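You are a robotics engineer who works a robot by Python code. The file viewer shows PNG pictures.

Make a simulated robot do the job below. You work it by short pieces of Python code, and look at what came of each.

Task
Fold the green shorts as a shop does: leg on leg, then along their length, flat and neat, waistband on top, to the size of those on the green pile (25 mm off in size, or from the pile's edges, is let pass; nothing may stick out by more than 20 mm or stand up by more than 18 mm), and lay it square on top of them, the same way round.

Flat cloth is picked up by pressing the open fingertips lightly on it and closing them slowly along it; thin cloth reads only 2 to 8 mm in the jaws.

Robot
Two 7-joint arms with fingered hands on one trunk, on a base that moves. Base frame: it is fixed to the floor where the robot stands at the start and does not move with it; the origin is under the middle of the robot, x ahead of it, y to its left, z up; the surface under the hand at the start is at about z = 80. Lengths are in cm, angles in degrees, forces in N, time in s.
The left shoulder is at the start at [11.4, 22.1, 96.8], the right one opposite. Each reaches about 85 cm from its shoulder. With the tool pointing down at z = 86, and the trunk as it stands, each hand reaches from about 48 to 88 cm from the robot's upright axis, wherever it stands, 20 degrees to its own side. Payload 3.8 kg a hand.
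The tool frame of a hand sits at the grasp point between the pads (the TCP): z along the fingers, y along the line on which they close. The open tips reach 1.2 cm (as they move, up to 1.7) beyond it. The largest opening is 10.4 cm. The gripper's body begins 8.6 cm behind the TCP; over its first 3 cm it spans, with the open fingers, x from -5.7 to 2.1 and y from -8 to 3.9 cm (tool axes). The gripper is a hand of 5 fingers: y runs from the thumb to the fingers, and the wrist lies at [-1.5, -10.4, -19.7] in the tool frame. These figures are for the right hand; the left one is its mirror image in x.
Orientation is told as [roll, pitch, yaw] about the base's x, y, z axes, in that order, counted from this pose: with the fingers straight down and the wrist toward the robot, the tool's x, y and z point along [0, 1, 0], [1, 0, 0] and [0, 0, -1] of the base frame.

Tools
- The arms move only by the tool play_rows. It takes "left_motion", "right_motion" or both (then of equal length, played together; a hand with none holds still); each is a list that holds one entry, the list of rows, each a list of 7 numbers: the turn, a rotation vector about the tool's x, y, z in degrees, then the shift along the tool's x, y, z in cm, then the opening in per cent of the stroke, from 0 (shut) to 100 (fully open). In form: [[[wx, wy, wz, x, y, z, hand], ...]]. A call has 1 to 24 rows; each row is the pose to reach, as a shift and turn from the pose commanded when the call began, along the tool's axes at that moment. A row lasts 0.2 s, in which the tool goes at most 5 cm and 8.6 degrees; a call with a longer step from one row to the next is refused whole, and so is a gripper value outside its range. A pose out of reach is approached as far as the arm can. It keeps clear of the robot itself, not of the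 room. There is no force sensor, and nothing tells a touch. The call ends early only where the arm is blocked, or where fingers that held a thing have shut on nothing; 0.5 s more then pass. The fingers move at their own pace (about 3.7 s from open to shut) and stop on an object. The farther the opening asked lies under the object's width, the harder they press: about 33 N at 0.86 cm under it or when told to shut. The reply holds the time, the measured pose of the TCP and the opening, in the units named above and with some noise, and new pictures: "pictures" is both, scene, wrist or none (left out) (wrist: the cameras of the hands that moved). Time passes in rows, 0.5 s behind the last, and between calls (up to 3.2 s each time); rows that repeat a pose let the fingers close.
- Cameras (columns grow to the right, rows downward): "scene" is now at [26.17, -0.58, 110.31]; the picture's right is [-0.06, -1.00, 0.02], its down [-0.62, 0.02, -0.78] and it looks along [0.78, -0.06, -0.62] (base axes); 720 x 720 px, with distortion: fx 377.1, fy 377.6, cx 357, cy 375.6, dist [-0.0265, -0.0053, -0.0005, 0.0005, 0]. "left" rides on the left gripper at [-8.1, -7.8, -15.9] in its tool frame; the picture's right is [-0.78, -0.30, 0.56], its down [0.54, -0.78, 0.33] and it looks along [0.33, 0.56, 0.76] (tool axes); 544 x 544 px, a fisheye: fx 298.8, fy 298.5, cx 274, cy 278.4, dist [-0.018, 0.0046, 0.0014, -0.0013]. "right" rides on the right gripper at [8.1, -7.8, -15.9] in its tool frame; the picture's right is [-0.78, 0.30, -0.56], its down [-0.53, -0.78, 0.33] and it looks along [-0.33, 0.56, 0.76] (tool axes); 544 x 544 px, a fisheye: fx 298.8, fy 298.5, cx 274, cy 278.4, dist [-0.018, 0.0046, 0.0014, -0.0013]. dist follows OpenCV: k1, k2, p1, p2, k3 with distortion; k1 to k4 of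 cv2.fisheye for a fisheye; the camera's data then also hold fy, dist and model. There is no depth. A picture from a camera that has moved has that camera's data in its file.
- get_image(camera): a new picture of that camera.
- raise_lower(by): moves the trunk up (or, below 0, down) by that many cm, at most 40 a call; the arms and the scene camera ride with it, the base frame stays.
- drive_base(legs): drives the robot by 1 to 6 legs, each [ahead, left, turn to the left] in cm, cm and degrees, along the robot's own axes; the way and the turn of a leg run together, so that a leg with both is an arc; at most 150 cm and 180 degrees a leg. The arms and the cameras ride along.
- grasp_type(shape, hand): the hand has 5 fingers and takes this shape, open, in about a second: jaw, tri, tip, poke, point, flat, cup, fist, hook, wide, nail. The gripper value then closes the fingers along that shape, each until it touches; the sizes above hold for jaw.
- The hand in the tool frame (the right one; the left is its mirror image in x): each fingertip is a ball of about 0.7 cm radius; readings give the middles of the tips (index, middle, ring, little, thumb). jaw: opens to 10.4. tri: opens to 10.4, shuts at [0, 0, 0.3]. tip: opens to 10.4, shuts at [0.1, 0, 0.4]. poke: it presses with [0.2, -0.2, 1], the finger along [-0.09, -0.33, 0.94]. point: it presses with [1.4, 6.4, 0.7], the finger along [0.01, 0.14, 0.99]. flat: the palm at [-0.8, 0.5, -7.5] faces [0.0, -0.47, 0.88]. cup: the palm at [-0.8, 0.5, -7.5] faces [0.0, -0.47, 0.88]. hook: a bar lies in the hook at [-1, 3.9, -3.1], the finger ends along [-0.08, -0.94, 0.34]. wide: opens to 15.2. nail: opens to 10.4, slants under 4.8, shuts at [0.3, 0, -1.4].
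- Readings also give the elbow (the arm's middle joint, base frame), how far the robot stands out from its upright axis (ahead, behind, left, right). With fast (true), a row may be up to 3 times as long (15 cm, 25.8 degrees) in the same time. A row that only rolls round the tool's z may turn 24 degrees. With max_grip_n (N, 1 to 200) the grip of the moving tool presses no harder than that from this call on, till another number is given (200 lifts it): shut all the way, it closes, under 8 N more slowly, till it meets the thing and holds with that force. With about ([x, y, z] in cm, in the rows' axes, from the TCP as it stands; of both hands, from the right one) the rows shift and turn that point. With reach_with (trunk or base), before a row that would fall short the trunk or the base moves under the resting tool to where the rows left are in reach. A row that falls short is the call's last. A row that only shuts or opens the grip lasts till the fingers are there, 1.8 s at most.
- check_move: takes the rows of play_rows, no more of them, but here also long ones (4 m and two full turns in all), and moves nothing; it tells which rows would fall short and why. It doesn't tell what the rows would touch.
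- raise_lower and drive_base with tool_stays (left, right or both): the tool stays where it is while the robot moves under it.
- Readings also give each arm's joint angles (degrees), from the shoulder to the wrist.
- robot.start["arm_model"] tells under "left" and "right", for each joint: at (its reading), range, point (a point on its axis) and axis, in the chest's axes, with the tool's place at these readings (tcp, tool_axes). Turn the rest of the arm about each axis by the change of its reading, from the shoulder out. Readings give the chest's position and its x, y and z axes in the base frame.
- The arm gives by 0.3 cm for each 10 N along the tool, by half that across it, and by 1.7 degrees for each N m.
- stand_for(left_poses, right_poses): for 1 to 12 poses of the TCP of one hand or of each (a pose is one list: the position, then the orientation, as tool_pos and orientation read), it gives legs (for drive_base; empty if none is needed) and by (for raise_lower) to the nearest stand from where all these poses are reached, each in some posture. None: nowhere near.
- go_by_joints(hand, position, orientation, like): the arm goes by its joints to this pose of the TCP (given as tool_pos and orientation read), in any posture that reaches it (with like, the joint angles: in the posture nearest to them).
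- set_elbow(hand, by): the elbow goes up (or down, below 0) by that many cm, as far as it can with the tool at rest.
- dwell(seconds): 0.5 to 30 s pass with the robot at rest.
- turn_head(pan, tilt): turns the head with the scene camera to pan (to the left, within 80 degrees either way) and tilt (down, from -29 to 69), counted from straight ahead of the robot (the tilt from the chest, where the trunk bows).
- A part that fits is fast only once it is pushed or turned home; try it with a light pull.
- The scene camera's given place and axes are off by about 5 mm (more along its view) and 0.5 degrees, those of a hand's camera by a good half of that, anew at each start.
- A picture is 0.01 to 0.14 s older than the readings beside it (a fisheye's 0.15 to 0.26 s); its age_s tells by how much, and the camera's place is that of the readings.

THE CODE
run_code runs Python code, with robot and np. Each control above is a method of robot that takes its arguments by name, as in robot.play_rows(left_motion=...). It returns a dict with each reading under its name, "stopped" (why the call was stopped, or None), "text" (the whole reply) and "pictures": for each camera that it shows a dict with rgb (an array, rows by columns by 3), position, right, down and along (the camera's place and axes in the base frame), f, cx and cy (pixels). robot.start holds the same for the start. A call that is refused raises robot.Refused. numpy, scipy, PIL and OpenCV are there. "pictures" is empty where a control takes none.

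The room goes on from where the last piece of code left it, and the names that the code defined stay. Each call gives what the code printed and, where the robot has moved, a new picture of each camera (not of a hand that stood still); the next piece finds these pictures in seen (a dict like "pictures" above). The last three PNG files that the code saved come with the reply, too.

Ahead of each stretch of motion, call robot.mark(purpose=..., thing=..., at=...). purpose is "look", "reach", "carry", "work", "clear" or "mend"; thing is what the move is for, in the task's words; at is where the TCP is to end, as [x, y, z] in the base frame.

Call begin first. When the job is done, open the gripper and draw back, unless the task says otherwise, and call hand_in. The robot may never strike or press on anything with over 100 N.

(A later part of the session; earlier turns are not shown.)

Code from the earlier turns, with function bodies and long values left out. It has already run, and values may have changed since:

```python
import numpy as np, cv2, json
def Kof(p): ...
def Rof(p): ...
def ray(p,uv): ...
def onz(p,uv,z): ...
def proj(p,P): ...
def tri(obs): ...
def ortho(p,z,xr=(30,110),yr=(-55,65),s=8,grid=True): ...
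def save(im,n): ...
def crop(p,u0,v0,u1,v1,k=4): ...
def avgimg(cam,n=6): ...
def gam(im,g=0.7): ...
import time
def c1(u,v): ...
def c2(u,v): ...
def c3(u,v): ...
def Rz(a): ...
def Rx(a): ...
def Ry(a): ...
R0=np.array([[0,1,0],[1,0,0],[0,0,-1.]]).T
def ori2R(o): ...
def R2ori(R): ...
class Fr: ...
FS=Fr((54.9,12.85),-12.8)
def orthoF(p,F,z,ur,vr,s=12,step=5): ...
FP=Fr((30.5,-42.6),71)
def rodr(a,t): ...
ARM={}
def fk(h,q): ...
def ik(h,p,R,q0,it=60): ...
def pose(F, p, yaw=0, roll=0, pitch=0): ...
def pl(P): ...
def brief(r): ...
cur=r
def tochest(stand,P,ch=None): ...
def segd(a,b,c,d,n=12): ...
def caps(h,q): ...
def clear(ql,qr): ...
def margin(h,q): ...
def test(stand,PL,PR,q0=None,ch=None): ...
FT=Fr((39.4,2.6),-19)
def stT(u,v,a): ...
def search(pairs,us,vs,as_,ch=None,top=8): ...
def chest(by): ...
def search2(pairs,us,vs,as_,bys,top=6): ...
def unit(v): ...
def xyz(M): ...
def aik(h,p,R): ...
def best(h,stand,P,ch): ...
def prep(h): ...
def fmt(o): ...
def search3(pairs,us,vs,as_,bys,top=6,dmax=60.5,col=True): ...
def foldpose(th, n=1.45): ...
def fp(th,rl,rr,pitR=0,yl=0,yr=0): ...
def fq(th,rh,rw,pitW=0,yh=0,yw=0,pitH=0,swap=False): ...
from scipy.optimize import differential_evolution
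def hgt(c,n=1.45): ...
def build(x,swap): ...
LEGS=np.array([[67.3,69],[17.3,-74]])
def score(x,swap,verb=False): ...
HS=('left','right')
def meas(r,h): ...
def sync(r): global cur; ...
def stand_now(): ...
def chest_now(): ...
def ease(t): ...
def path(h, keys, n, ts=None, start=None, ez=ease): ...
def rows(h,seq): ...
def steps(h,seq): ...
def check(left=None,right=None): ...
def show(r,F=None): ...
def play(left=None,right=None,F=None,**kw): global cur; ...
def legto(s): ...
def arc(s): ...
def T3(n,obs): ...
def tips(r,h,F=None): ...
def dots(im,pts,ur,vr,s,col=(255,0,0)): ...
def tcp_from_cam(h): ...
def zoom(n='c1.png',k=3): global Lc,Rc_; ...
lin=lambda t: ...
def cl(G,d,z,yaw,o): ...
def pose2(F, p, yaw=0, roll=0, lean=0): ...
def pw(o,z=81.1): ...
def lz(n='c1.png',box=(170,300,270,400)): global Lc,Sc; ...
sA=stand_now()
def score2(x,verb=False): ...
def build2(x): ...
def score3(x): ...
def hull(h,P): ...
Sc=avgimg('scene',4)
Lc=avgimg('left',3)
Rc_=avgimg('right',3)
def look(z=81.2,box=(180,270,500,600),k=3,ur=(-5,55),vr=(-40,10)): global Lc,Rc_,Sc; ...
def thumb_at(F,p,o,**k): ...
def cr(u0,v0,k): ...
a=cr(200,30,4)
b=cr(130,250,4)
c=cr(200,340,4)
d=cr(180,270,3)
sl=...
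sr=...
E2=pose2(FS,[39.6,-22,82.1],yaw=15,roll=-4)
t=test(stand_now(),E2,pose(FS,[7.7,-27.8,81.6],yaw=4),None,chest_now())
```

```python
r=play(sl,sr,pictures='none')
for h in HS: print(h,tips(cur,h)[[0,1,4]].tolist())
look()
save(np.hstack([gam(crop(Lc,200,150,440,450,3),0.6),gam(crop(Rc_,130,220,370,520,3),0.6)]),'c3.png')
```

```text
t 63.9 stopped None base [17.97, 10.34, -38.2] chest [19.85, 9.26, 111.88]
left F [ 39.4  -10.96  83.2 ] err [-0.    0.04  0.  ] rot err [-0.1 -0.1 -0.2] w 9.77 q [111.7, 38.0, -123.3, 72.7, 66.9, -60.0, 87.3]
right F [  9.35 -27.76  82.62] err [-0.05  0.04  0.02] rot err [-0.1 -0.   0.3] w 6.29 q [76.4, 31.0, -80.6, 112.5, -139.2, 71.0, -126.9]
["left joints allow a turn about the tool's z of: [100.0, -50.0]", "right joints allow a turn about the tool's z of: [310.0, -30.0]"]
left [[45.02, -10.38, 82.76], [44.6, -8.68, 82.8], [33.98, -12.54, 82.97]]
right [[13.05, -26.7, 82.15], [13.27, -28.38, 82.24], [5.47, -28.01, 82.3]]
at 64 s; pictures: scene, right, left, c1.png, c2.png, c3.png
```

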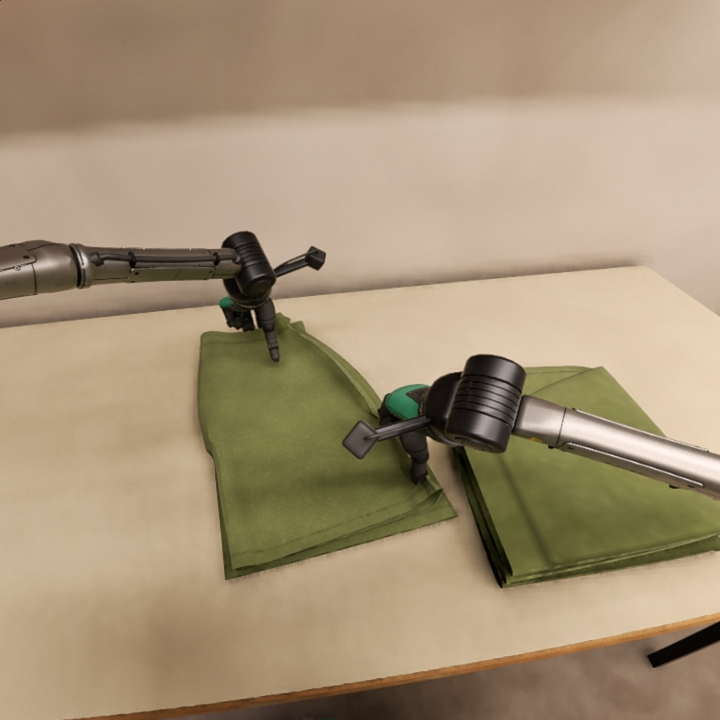

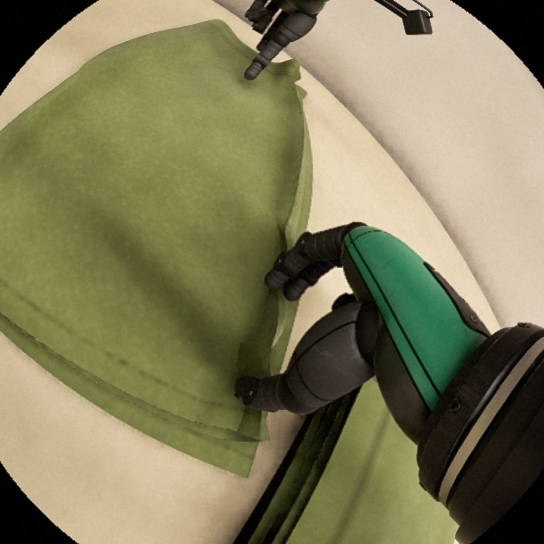

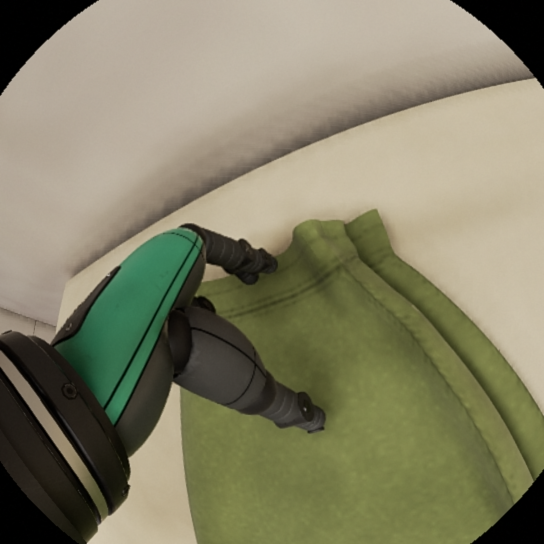

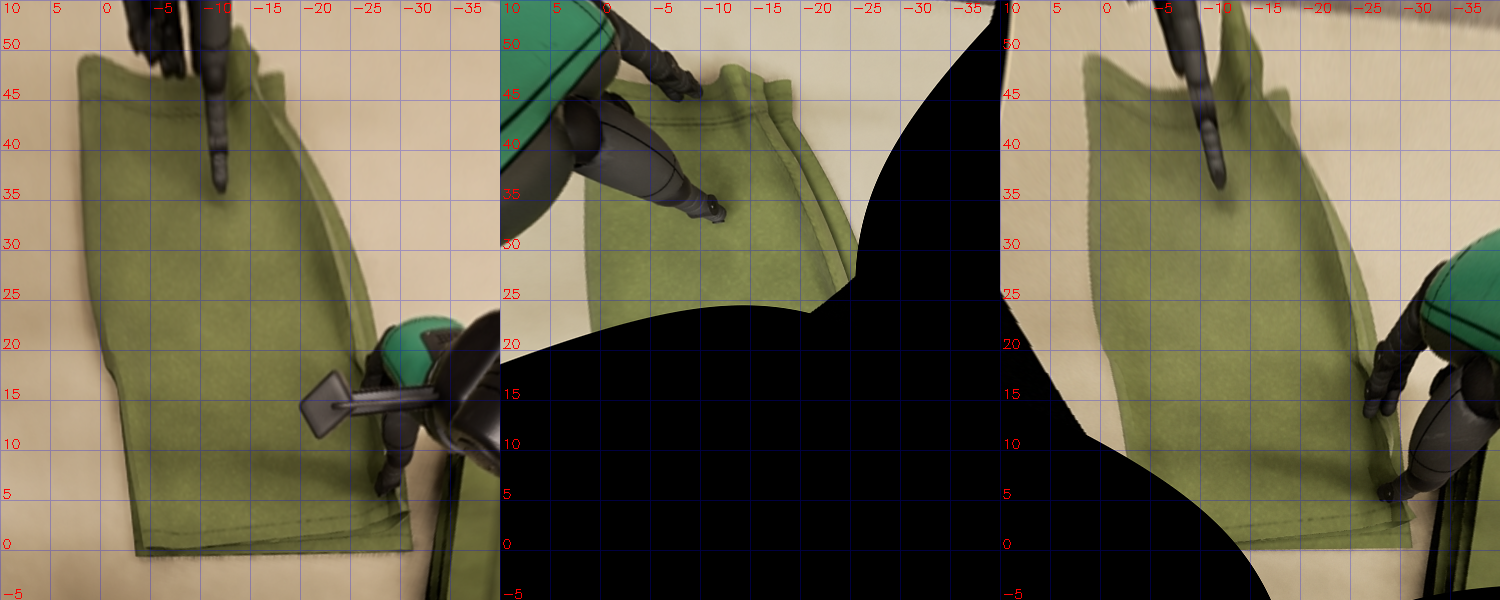

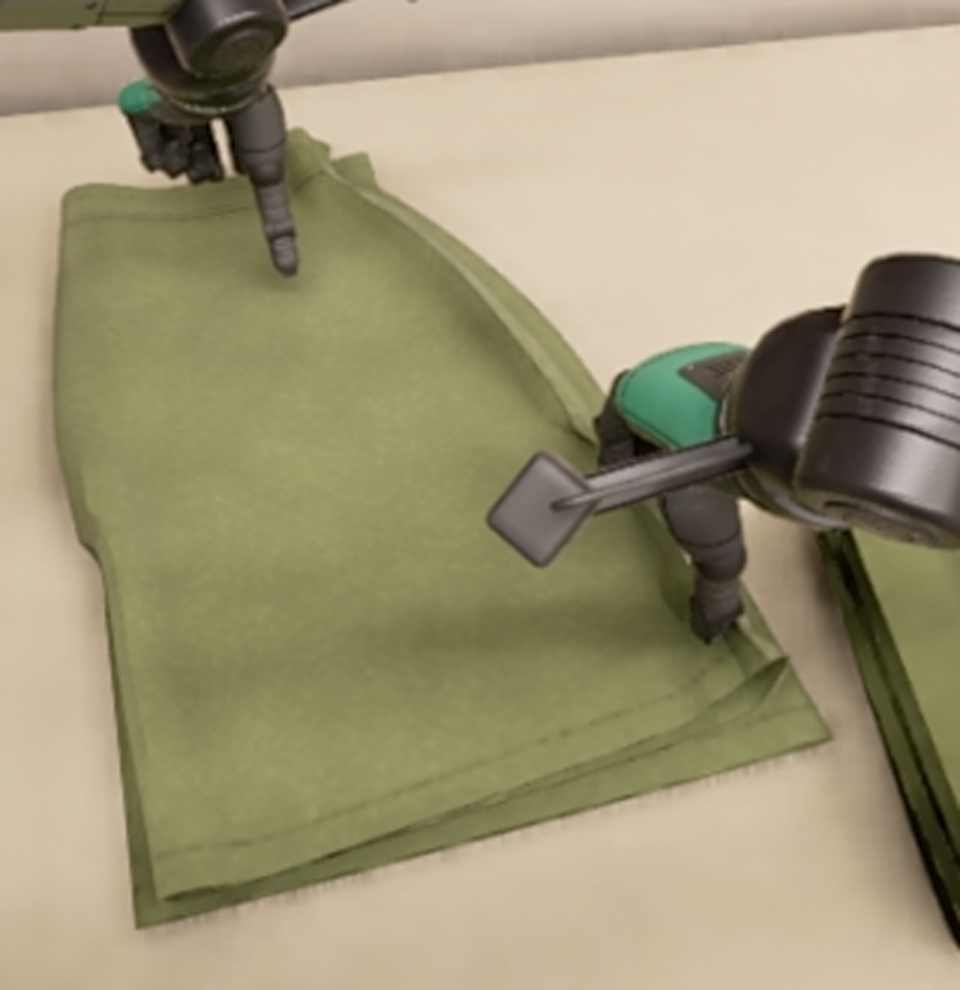

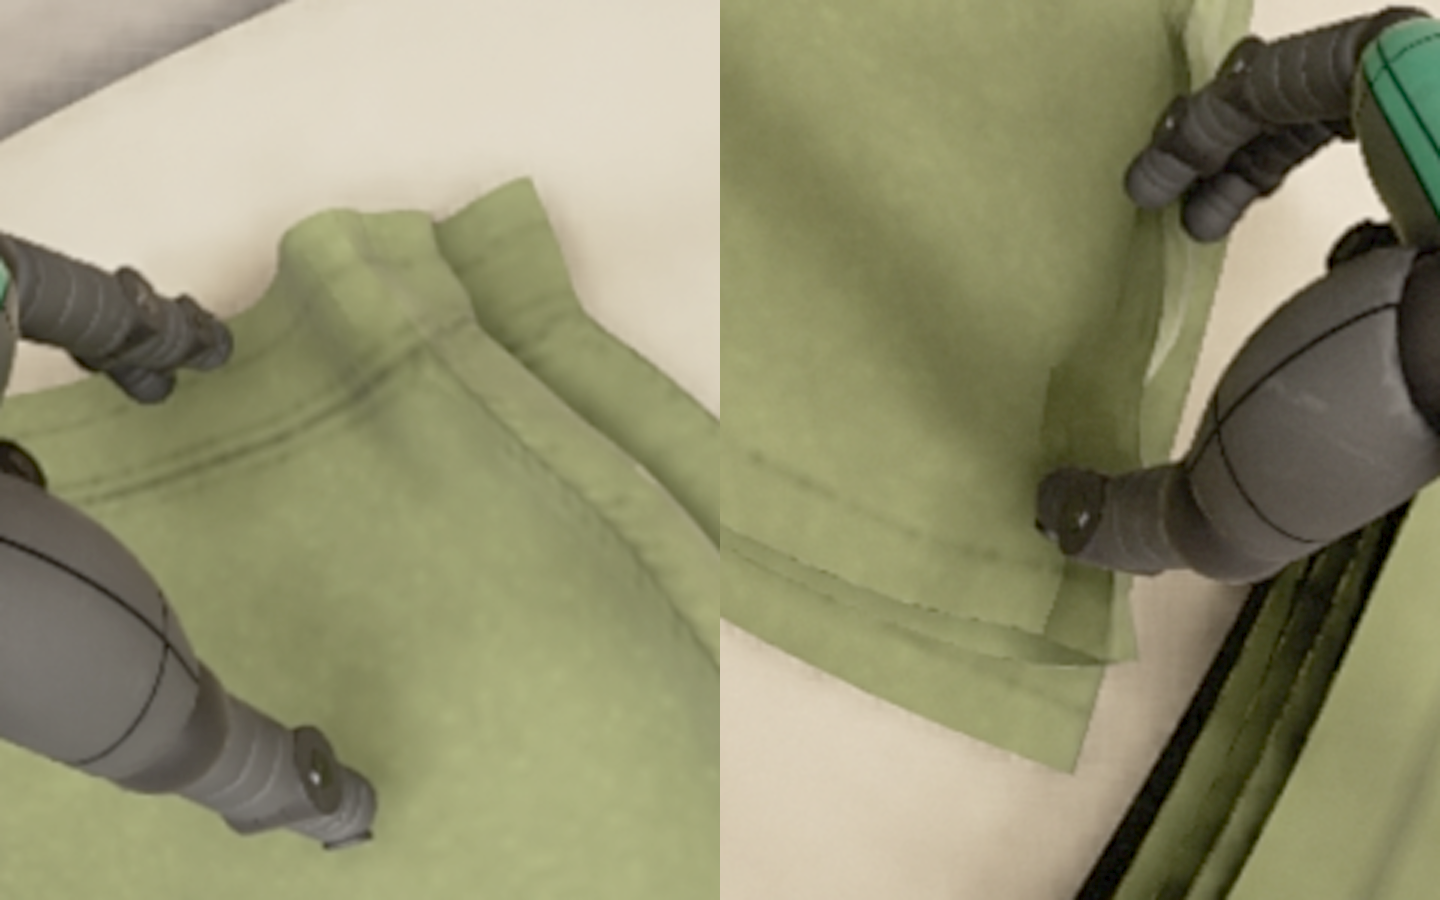

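```python
r=play(path('left',[(pose2(FS,[39.4,-11.6,82.0],yaw=15),95)],3),path('right',[(pose(FS,[9.4,-27.6,81.6],yaw=4),60)],3),pictures='none')
sl=path('left',[(pose2(FS,[39.5,-17,81.95],yaw=15,roll=-2),95),(pose2(FS,[39.6,-23,81.9],yaw=15,roll=-4),95)],14)
sr=path('right',[(pose(FS,[7.8,-27.7,81.6],yaw=4),91)],14,ez=lin)
r=play(sl,sr,pictures='none')
for h in HS: print(h,tips(cur,h)[[0,1,4]].tolist())
look()
save(np.hstack([gam(crop(Lc,150,150,390,450,3),0.6),gam(crop(Rc_,130,220,370,520,3),0.6)]),'c3.png')
```

```text
t 64.9 stopped None base [17.97, 10.34, -38.2] chest [19.85, 9.29, 111.88]
left F [ 39.34 -11.56  82.  ] err [-0.06  0.04  0.  ] rot err [-0.1 -0.1 -0.2] w 9.77 q [109.9, 36.7, -123.1, 71.3, 66.3, -59.3, 88.1]
right F [  9.42 -27.55  81.68] err [0.02 0.05 0.08] rot err [-0.2 -0.   0.3] w 6.33 q [75.7, 30.7, -81.4, 111.9, -140.5, 70.1, -126.5]
["left joints allow a turn about the tool's z of: [100.0, -50.0]", "right joints allow a turn about the tool's z of: [310.0, -30.0]"]
t 68.1 stopped None base [17.97, 10.34, -38.2] chest [19.85, 9.3, 111.9]
left F [ 39.54 -22.9   81.91] err [-0.06  0.1   0.01] rot err [0.  0.1 0. ] w 9.77 q [103.2, 18.4, -117.6, 50.8, 72.0, -59.7, 86.3]
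right F [  7.81 -27.65  81.68] err [0.01 0.05 0.08] rot err [-0.2 -0.   0.2] w 9.43 q [75.1, 32.9, -81.7, 115.5, -141.3, 71.0, -125.1]
["left joints allow a turn about the tool's z of: [80.0, -20.0]", "right joints allow a turn about the tool's z of: [310.0, -30.0]"]
left [[45.19, -22.36, 81.47], [44.79, -20.58, 81.32], [34.03, -24.34, 81.89]]
right [[13.15, -26.36, 81.34], [13.36, -28.14, 81.3], [2.22, -28.04, 81.35]]
at 68 s; pictures: scene, right, left, c1.png, c2.png, c3.png
```

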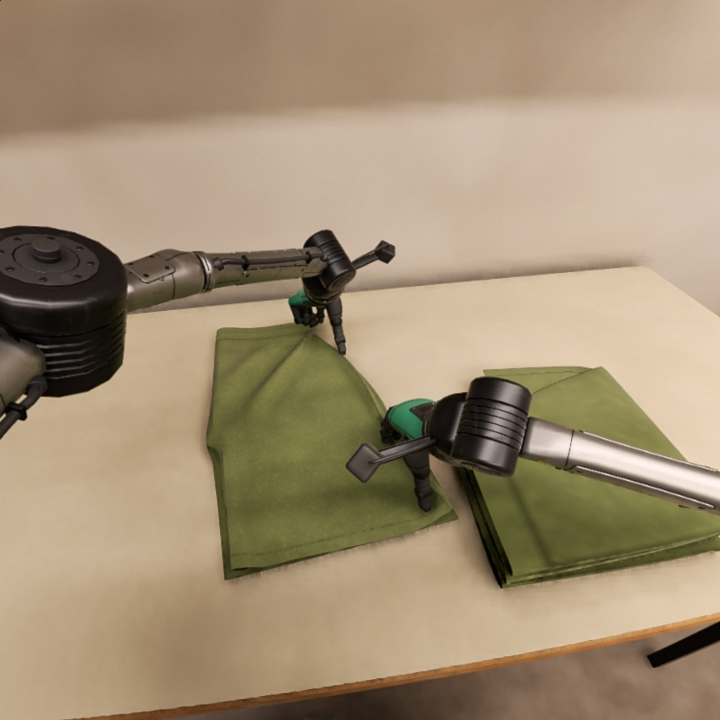

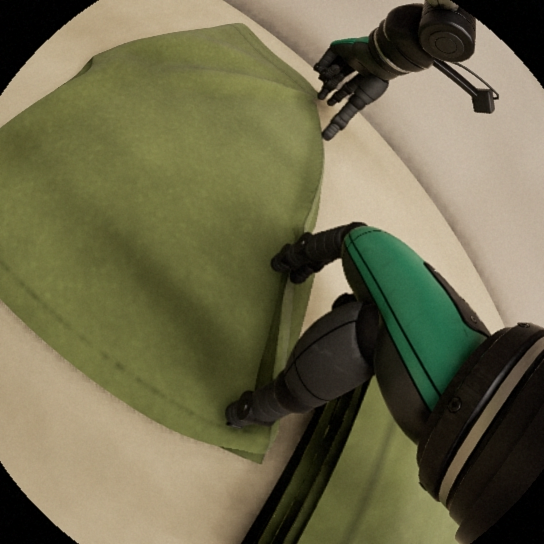

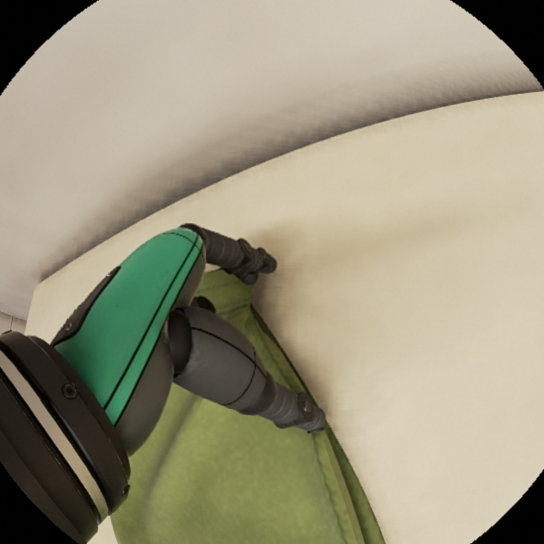

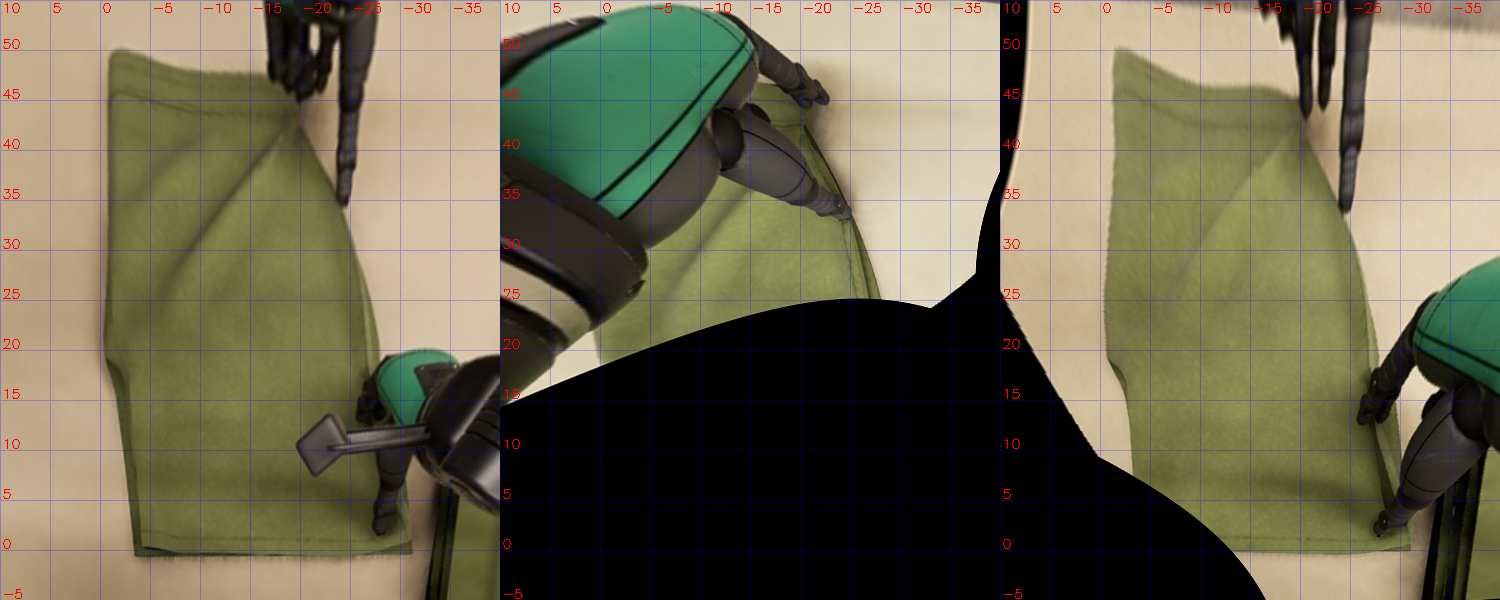

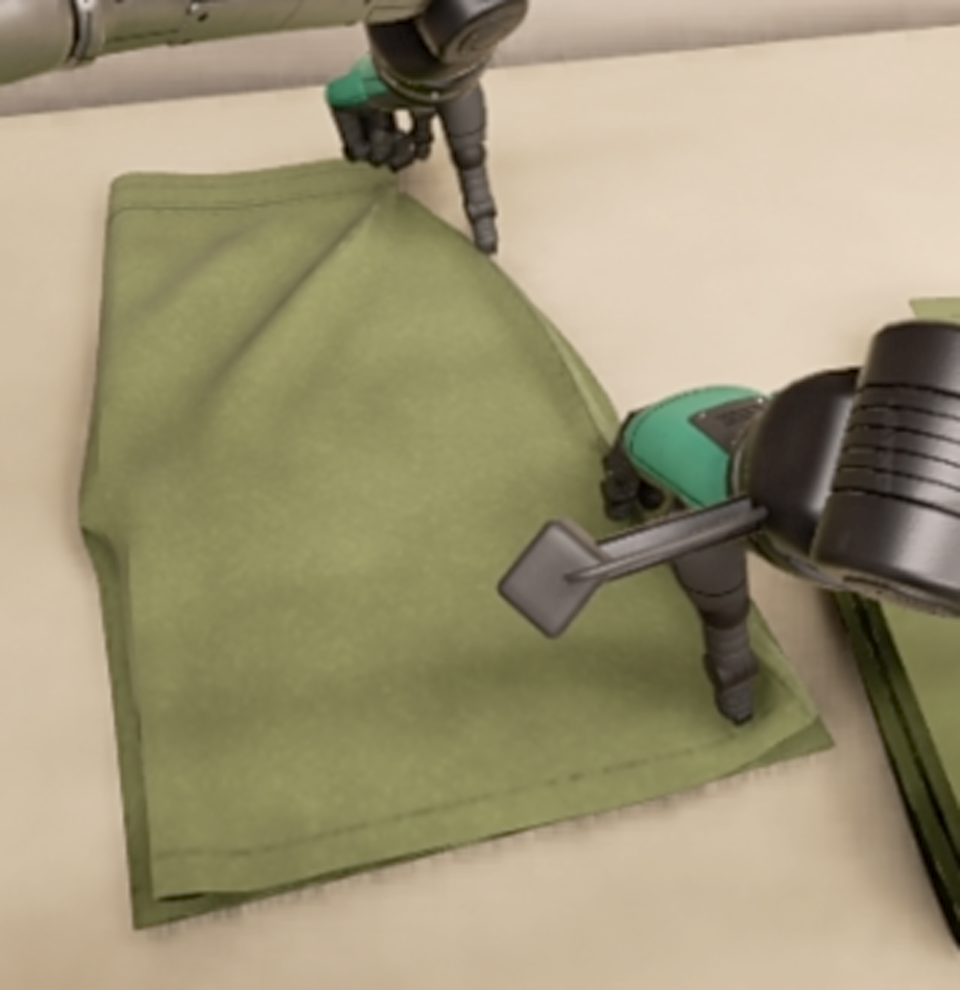

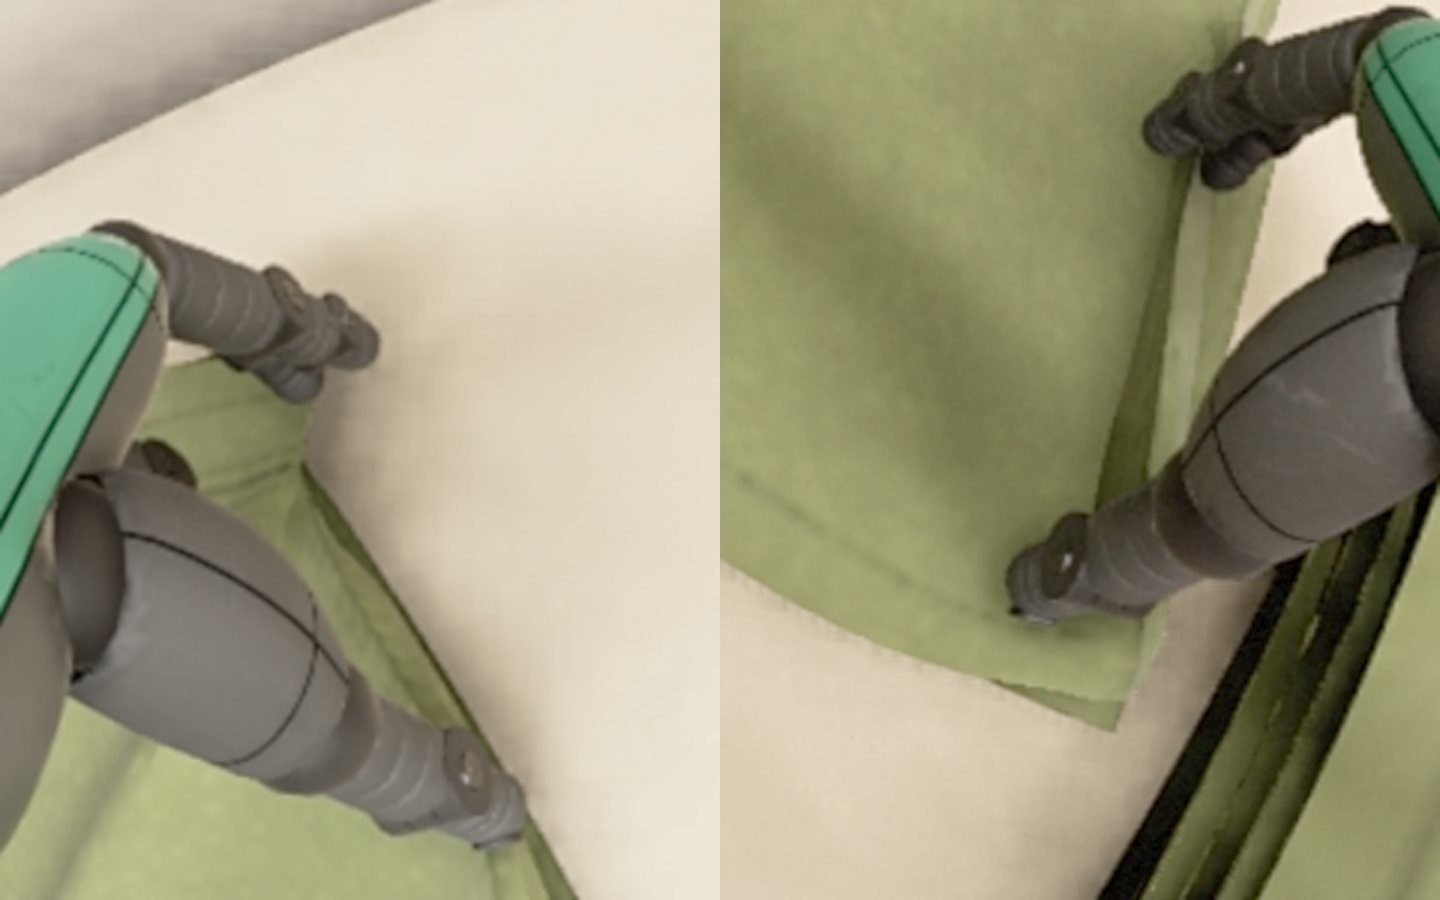

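```python
def legclear(s):
    out=[]
    for l in LEGS:
        p=(Rz(s[2]).T@[l[0]-s[0],l[1]-s[1],0])[:2];c=np.array([-4.5,0]);hb=np.array([29.5,30.5])-12
        q=np.abs(p-c)-hb;out.append(np.linalg.norm(np.maximum(q,0))+min(max(q),0)-12-2)
    return min(out)
print(legclear(sA),legclear(stand_now()))
VL,VR=-3.8,-24.3
def poseP(F,p,yaw=0,roll=0,pitch=0):
    return F.w(p),F.R@Ry(pitch)@Rx(roll)@Rz(yaw)@R0
def evalset(s,PP,ch,verb=False):
    sc=[]
    for PL,PR in PP:
        o=[]
        for h,P in(('left',PL),('right',PR)):
            p,R=tochest(s,P,ch);dd=np.linalg.norm(p+R@ARM[h]['ref']['wt']-ARM[h]['pt'][1]);sc+=[5*(62.3-dd),4*(dd-25)]
            b=best(h,s,P,ch);o.append(b)
            if b[1] is not None: sc.append(b[0])
            if verb: print(h,round(dd,1),end=' ')
        if o[0][1] is not None and o[1][1] is not None:
            d,e=clear(o[0][1],o[1][1]);sc+=[5*(d+1.5),3*e]
            if verb: print(fmt(o[0]),fmt(o[1]),round(d,1),round(e),o[0][1].round(),o[1][1].round())
    uu=FT.l([s[0],s[1],0]);sc+=[10*(-uu[0]-20.5),5*legclear(s)]
    if verb: print('leg',legclear(s))
    return sc
def soft(sc): sc=np.array(sc);return 2*np.log(np.sum(np.exp(-(sc-sc.min())/2)))-sc.min()
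def layposes(x,us):
    u,v,a,by,yl,rl,yr,rr,p0,p1,yl0,rl0,rr0=x;PP=[]
    for uu,z in us:
        k=min(uu/30,1);f=lambda e,s:e+(s-e)*k
        PP.append((poseP(FP,[uu,VL,z],yaw=f(yl,yl0),roll=f(rl,rl0),pitch=f(p1,p0)),poseP(FP,[uu,VR,z],yaw=yr,roll=f(rr,rr0),pitch=f(p1,p0))))
    return stT(u,v,a),PP,chest(by)
US=[(29,108),(15,96),(1,87)]
def slay(x,us,verb=False): return soft(evalset(*layposes(x,us),verb))
t0=time.time()
BD=[(-42,-21),(-95,-35),(10,90),(8,26),(-30,0),(-25,15),(-10,20),(-15,20),(-45,0),(-35,-15),(-35,0),(-25,15),(-15,20)]
o=differential_evolution(slay,BD,args=(US,),maxiter=60,popsize=8,seed=1,polish=False);XL=o.x;print(-o.fun,o.x.round(1));slay(o.x,US,True);print(time.time()-t0)
```

```text
6.862268402897975 44.10445149665722
18.664738349145516 [-32.2 -63.3  43.7  22.  -29.5 -23.7  -9.1  12.6 -39.2 -15.8 -23.5 -19.2
 -14.9]
left 45.7 right 57.8  32/6  40/3 4.3 18 [ 48.  11. -51.  97. -29. -82.  61.] [  94.   27. -106.   55.  -22.    3.  117.]
left 45.6 right 54.8  27/6  48/3 7.9 12 [ 37.   5. -64.  97. -34. -88.  76.] [ 83.  47. -99.  68. -32.  19. 119.]
left 48.9 right 55.8  19/2  54/7 12.7 8 [ 44.  -3. -88.  88. -22. -95. 102.] [ 67.  57. -86.  64. -37.  41. 118.]
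leg 4.401181615932639
36.2602801322937
at 68 s; pictures: none, as the robot has not moved
```

```python
def best(h,stand,P,ch):
    o=aik(h,*tochest(stand,P,ch))
    if o is None: return -99,None,None
    q,mg,d=o;q=q.copy();mg=mg.copy()
    if h=='right':
        q[:,6]=np.where(q[:,6]>30,q[:,6]-360,q[:,6]);mg[:,6]=q[:,6]+172
    else:
        q[:,6]=np.where(q[:,6]<-120,q[:,6]+360,q[:,6]);mg[:,6]=172-q[:,6]
    mg[:,5]=np.minimum(mg[:,5],np.abs(q[:,5])-5)
    mm=mg.min(1);k=np.argmax(mm);return mm[k],q[k],int(np.argmin(mg[k]))
t0=time.time()
BD=[(-42,-21),(-95,-35),(10,90),(8,26),(-30,0),(-25,15),(-20,20),(-15,20),(-45,0),(-35,-10),(-35,0),(-25,15),(-15,20)]
for US in ([(29,108),(15,96),(1,87)],[(18,99),(1,87)]):
    o=differential_evolution(slay,BD,args=(US,),maxiter=60,popsize=8,seed=1,polish=False);print(-o.fun,o.x.round(1));slay(o.x,US,True);print(time.time()-t0)
```

```text
17.669465128425692 [-31.7 -65.2  49.8  17.1 -29.7 -23.8 -19.6 -15.  -38.  -10.5 -30.1 -22.
 -14.8]
left 44.8 right 53.5  37/6  23/7 5.7 18 [ 110.   20. -107.   99.   20.  -77.   99.] [  79.   37.  -62.   73. -139.   29. -149.]
left 43.3 right 46.1  27/2  24/7 5.8 15 [ 106.    5. -114.  103.   26.  -87.  122.] [  66.   60.  -65.   96. -138.   31. -147.]
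left 45.7 right 41.8  19/2  20/6 5.9 8 [ 49.  -4. -84.  97. -17. -95.  96.] [  65.   79.  -78.  107. -137.   26. -148.]
leg 4.088573296729031
37.936150789260864
17.496651084254754 [-31.5 -66.4  52.9  17.3 -29.9 -24.5 -18.9 -14.4 -25.8 -10.1  -8.1 -22.9
 -12.3]
left 45.6 right 48.3  28/2  25/6 4.4 15 [ 106.    6. -108.   97.   34.  -85.  125.] [  96.   58.  -96.   89. -125.   30. -145.]
left 46.1 right 41.7  19/2  21/7 6.3 9 [ 58.  -4. -91.  96.  -7. -94. 104.] [  54.   81.  -67.  107. -135.   27. -151.]
leg 3.8698661093222384
61.90495300292969
at 68 s; pictures: none, as the robot has not moved
```

```python
US=[(29,108),(15,96),(1,87)]
def slay2(x):
    s=slay(x,US);m=-s
    return -min(m,11)*2+0.35*abs(x[4])+0.35*abs(x[6])+0.25*(x[9]+30)+0.15*(abs(x[5])+abs(x[7]))+0.05*(abs(x[10]-x[4])+abs(x[11]-x[5])+abs(x[12]-x[7])+abs(x[8]-x[9]))
t0=time.time()
BD=[(-38,-21),(-85,-45),(20,80),(10,26),(-30,0),(-28,5),(-20,5),(-20,10),(-45,0),(-30,-8),(-35,0),(-25,15),(-20,20)]
for sd in (1,2):
    o=differential_evolution(slay2,BD,maxiter=90,popsize=7,seed=sd,polish=False);print(-slay(o.x,US),o.x.round(1));slay(o.x,US,True);print(time.time()-t0)
```

```text
10.6343596705996 [-31.4 -64.9  43.4  23.1 -12.4 -26.9   1.5  -9.1 -45.  -29.1 -20.2 -19.8
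 -16.8]
left 46.3 right 59.3  35/6  12/3 4.1 18 [ 45.  13. -52.  95. -36. -79.  67.] [  99.   16. -134.   47.   81.   21.   29.]
left 47.5 right 54.2  26/2  16/3 5.0 10 [ 32.   3. -64.  92. -48. -87.  85.] [  95.   40. -130.   70.   72.   22.   19.]
left 52.5 right 52.4  14/6  16/3 6.1 5 [  37.   -8.  -88.   76.  -37. -100.  113.] [  88.   56. -131.   77.   49.   26.   30.]
leg 2.7290982291392822
49.83940815925598
10.619293193396922 [-31.2 -63.6  42.1  25.5  -6.2 -27.9   0.4  -9.4 -44.6 -27.2  -7.  -19.4
 -16.3]
left 47.9 right 59.4  29/2  15/6 2.3 16 [ 40.   7. -50.  91. -45. -85.  78.] [  95.   16. -131.   46.   79.   21.   28.]
left 49.4 right 54.8  22/2  16/3 3.8 8 [ 29.  -1. -62.  86. -52. -91.  95.] [  91.   38. -130.   68.   73.   23.   19.]
left 54.1 right 53.2  12/2  17/3 5.4 5 [  38.  -11.  -91.   70.  -31. -103.  125.] [  84.   54. -129.   74.   49.   26.   30.]
leg 3.15859544138274
99.90062284469604
at 68 s; pictures: none, as the robot has not moved
```

```python
def best(h,stand,P,ch):
    o=aik(h,*tochest(stand,P,ch))
    if o is None: return -99,None,None
    q,mg,d=o;q=q.copy();mg=mg.copy()
    if h=='right':
        q[:,4]=np.where(q[:,4]>40,q[:,4]-360,q[:,4]);mg[:,4]=q[:,4]+164
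        s=q[:,4]+q[:,6];q[:,6]-=360*np.round((s+260)/360);mg[:,6]=q[:,6]+172
    else:
        q[:,6]=np.where(q[:,6]<-120,q[:,6]+360,q[:,6]);mg[:,6]=172-q[:,6]
    mg[:,5]=np.minimum(mg[:,5],np.abs(q[:,5])-5)
    mm=mg.min(1);k=np.argmax(mm);return mm[k],q[k],int(np.argmin(mg[k]))
t0=time.time();SOL=[]
for sd in (1,2):
    o=differential_evolution(slay2,BD,maxiter=90,popsize=7,seed=sd,polish=False);SOL.append(o.x);print(-slay(o.x,US),o.x.round(1));slay(o.x,US,True);print(time.time()-t0)
```

```text
11.02828273045901 [-30.3 -65.6  50.6  21.7  -1.2 -27.4 -16.6 -14.2 -15.5 -16.7  -3.9 -24.3
 -19. ]
left 49.1 right 57.3  38/2  18/7 2.6 20 [ 107.   15. -108.   87.   46.  -76.  123.] [ 109.   24. -123.   57.  -98.   25. -153.]
left 47.1 right 48.3  24/6  25/6 2.8 17 [  94.    2. -111.   93.   34.  -91.  144.] [  77.   56.  -87.   89. -138.   30. -145.]
left 51.0 right 44.2  12/2  14/6 3.1 6 [  41.  -11.  -86.   81.  -21. -102.  122.] [  25.   71.  -45.  101. -140.   19. -157.]
leg 2.910519408069426
48.86717176437378
10.887096308631161 [-29.4 -65.4  54.1  20.7  -2.9 -27.1  -8.2 -19.4 -24.7 -12.8  -3.2 -20.9
 -18.2]
left 49.4 right 54.0  31/2  17/6 1.8 17 [ 108.    9. -109.   86.   40.  -82.  122.] [ 104.   39. -108.   71. -115.   23. -153.]
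left 47.2 right 45.9  21/2  20/6 2.5 16 [  95.   -2. -111.   92.   34.  -93.  141.] [  82.   64.  -93.   96. -139.   25. -147.]
left 49.6 right 41.6  12/2  14/6 3.1 6 [  46.  -11.  -89.   85.  -14. -103.  123.] [  30.   81.  -52.  107. -147.   20. -153.]
leg 2.8737559957756247
99.00593042373657
at 68 s; pictures: none, as the robot has not moved
```

```python
robot.mark(purpose="reach",thing="green shorts: the fold line across both legs",at=list(FS.w([19.8,-24.6,81.5]).round(1)))
OL=dict(yaw=-5,roll=-14);OR=dict(yaw=-2,roll=-1)
sl=path('left',[(pose2(FS,[39,-22.6,85.5],yaw=14,roll=-5),92),(pose2(FS,[29,-10,88],yaw=4,roll=-11),86),(pose2(FS,[19.8,-4.6,86],**OL),82)],18,ts=[0.18,0.62,1])
sr=path('right',[(pose2(FS,[8.2,-27.7,84.6],yaw=4),90),(pose2(FS,[13,-26.5,86.5],yaw=1),86),(pose2(FS,[19.8,-24.6,86],**OR),82)],18,ts=[0.2,0.62,1])
check(sl,sr)
```

```text
steps {'left': (np.float64(3.4), 2.3), 'right': (np.float64(1.1), 0.7)}
every row is in reach
left fingertips at the last pose, as now bent (base frame): [[78.2, 1.4, 86.0], [78.8, 3.1, 85.6], [73.5, 7.9, 90.8], [73.8, 9.1, 91.2], [67.7, 5.8, 85.7]]
right fingertips at the last pose, as now bent (base frame): [[74.2, -16.0, 85.7], [73.8, -17.7, 85.7], [67.5, -17.6, 91.6], [67.1, -18.6, 92.3], [63.3, -14.0, 85.8]]
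model m/d/e 28/14/18 28/13/18 27/14/18 27/14/17 28/14/17 28/14/17 30/14/17 32/14/17 34/13/17 37/11/17 33/10/17 28/7/17 24/5/17 21/4/18 18/2/18 15/2/18 13/2/18 12/2/17
at 68 s; pictures: scene
```

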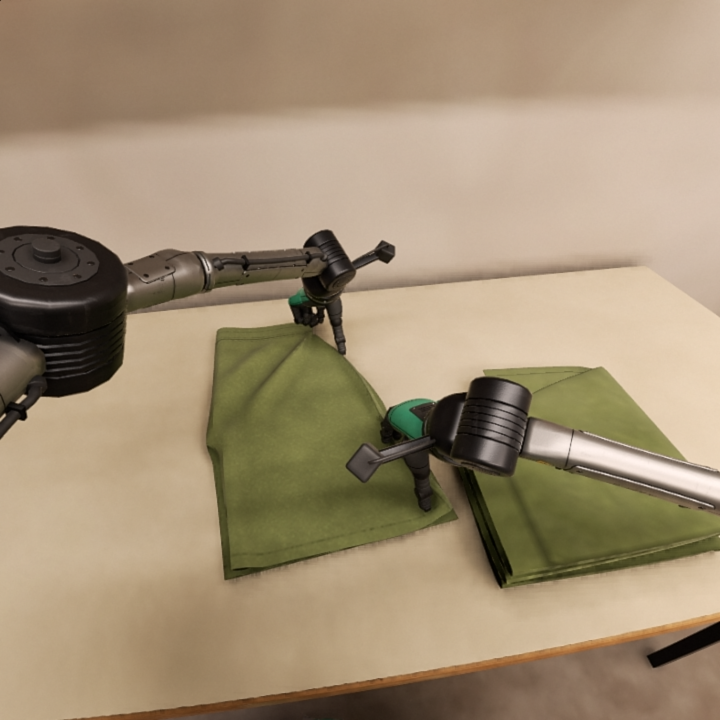

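```python
r=play(sl[:7],sr[:7],pictures='none')
look()
save(np.hstack([gam(crop(Lc,200,100,440,400,3),0.6),gam(crop(Rc_,130,220,370,520,3),0.6)]),'c3.png')
```

```text
t 69.9 stopped None base [17.97, 10.35, -38.2] chest [19.83, 9.33, 111.92]
left F [ 36.   -18.63  86.98] err [-0.11  0.13 -0.01] rot err [-0.  -0.2  0. ] w 9.14 q [114.2, 35.8, -119.1, 78.5, 67.8, -60.6, 91.8]
right F [  9.31 -27.32  85.68] err [-0.06  0.1   0.03] rot err [-0.1 -0.  -0.1] w 9.18 q [79.1, 30.2, -78.8, 113.8, -136.3, 74.8, -125.8]
["left joints allow a turn about the tool's z of: [110.0, -60.0]", "right joints allow a turn about the tool's z of: [330.0, -30.0]"]
at 70 s; pictures: scene, right, left, c1.png, c2.png, c3.png
```

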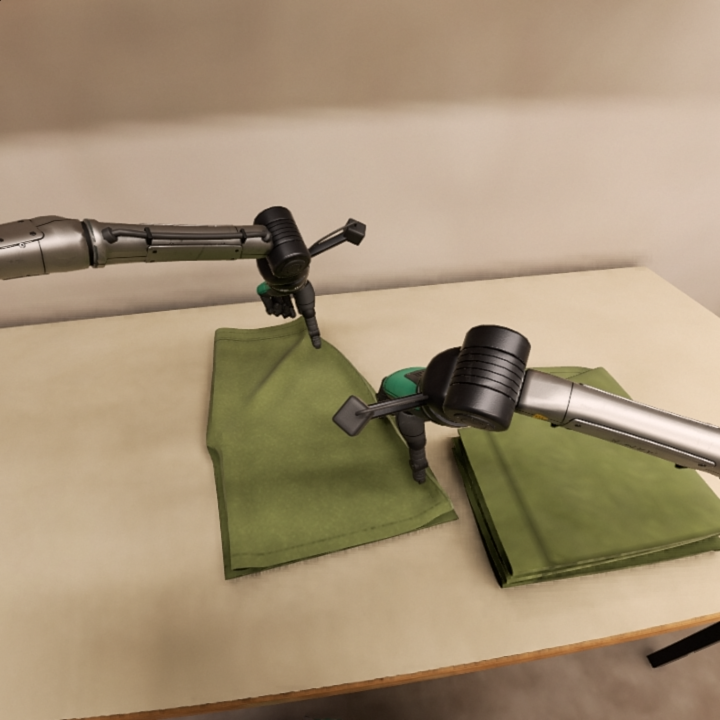

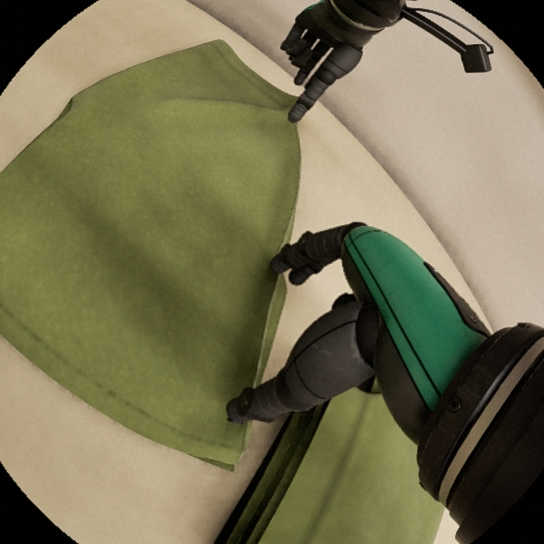

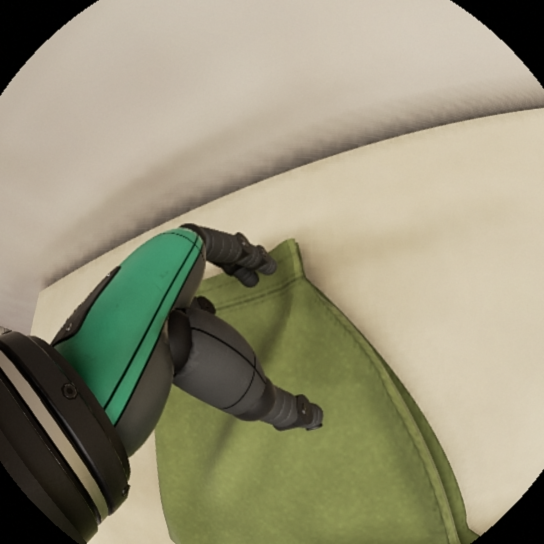

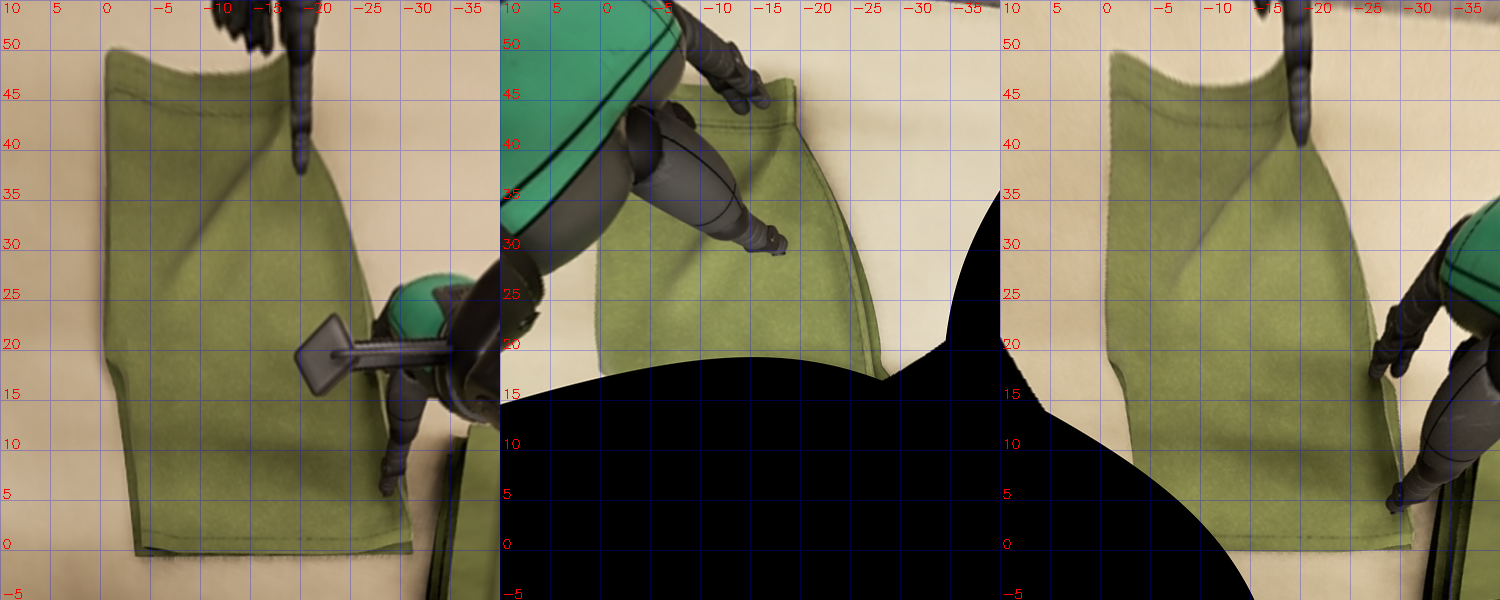

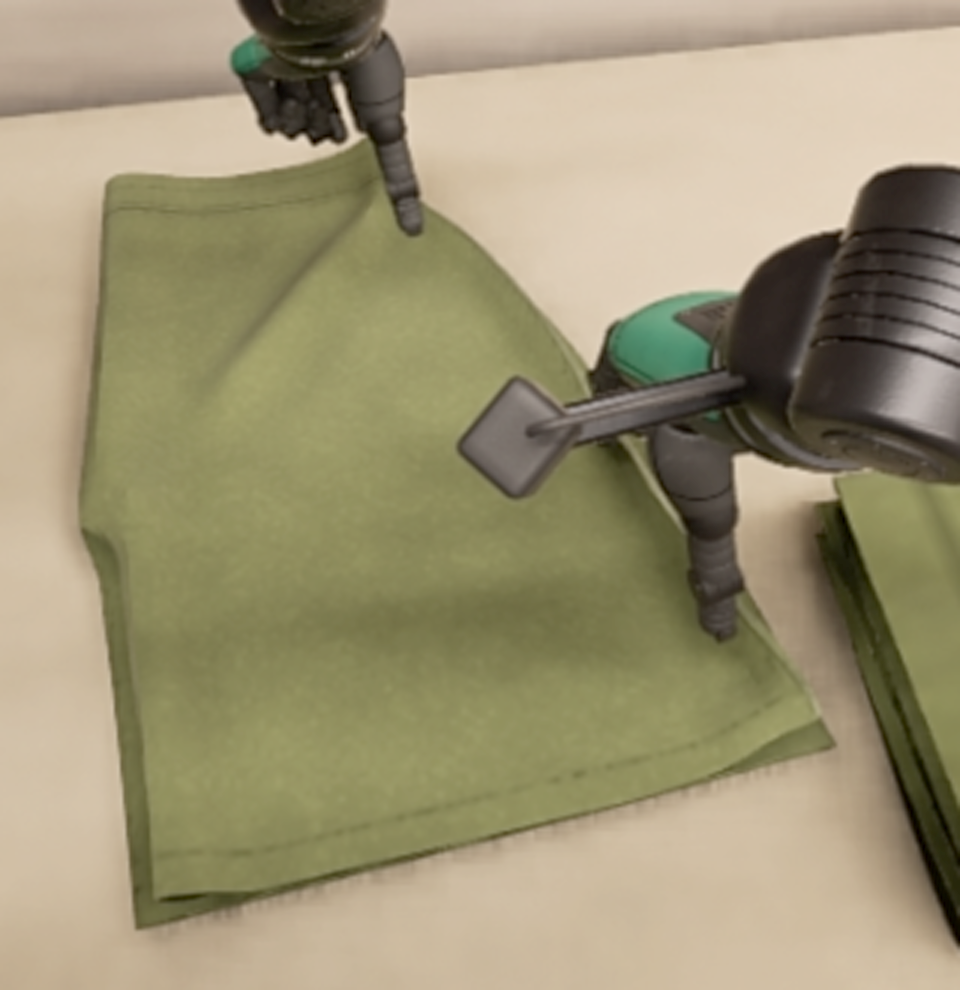

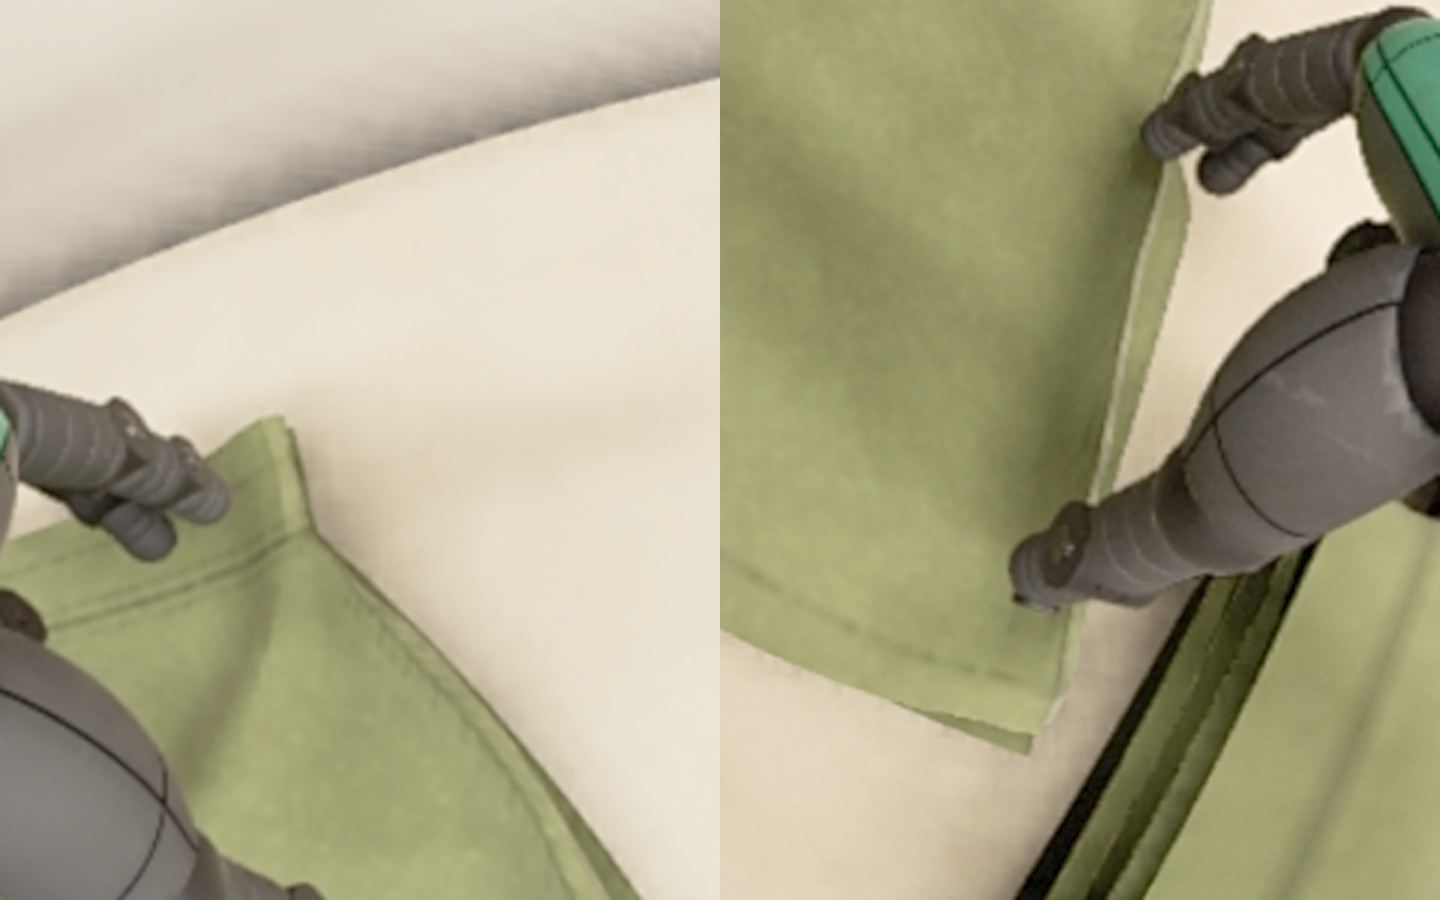

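```python
r=play(sl[7:],sr[7:],pictures='none')
for h in HS: print(h,tips(cur,h)[[0,1,4]].tolist())
Sc=avgimg('scene',4);Lc=avgimg('left',3);Rc_=avgimg('right',3)
pts=np.r_[tips(cur,'left')[[0,1,4]],tips(cur,'right')[[0,1,4]]]
save(np.hstack([dots(orthoF(q,FS,81.2,(-3,52),(-35,5),s=12),pts,(-3,52),(-35,5),12) for q in (Sc,Lc,Rc_)]),'c1.png')
```

```text
t 72.4 stopped None base [17.97, 10.34, -38.2] chest [19.85, 9.32, 111.79]
left F [19.8  -4.45 85.99] err [-0.    0.15 -0.01] rot err [-0.2 -0.1  0. ] w 8.44 q [121.8, 88.3, -124.3, 131.8, 46.3, -55.3, 83.3]
right F [ 19.79 -24.47  86.11] err [-0.01  0.13  0.11] rot err [-0.3 -0.2  0.2] w 8.55 q [84.0, 10.9, -79.4, 86.1, -136.2, 72.7, -128.1]
["left joints allow a turn about the tool's z of: [40.0, -110.0]", "right joints allow a turn about the tool's z of: [80.0, -30.0]"]
left [[24.67, -5.71, 85.88], [24.86, -4.07, 85.6], [14.63, -4.05, 85.56]]
right [[24.84, -23.73, 85.68], [24.79, -25.51, 85.69], [14.71, -24.31, 85.84]]
at 72 s; pictures: scene, right, left, c1.png
```

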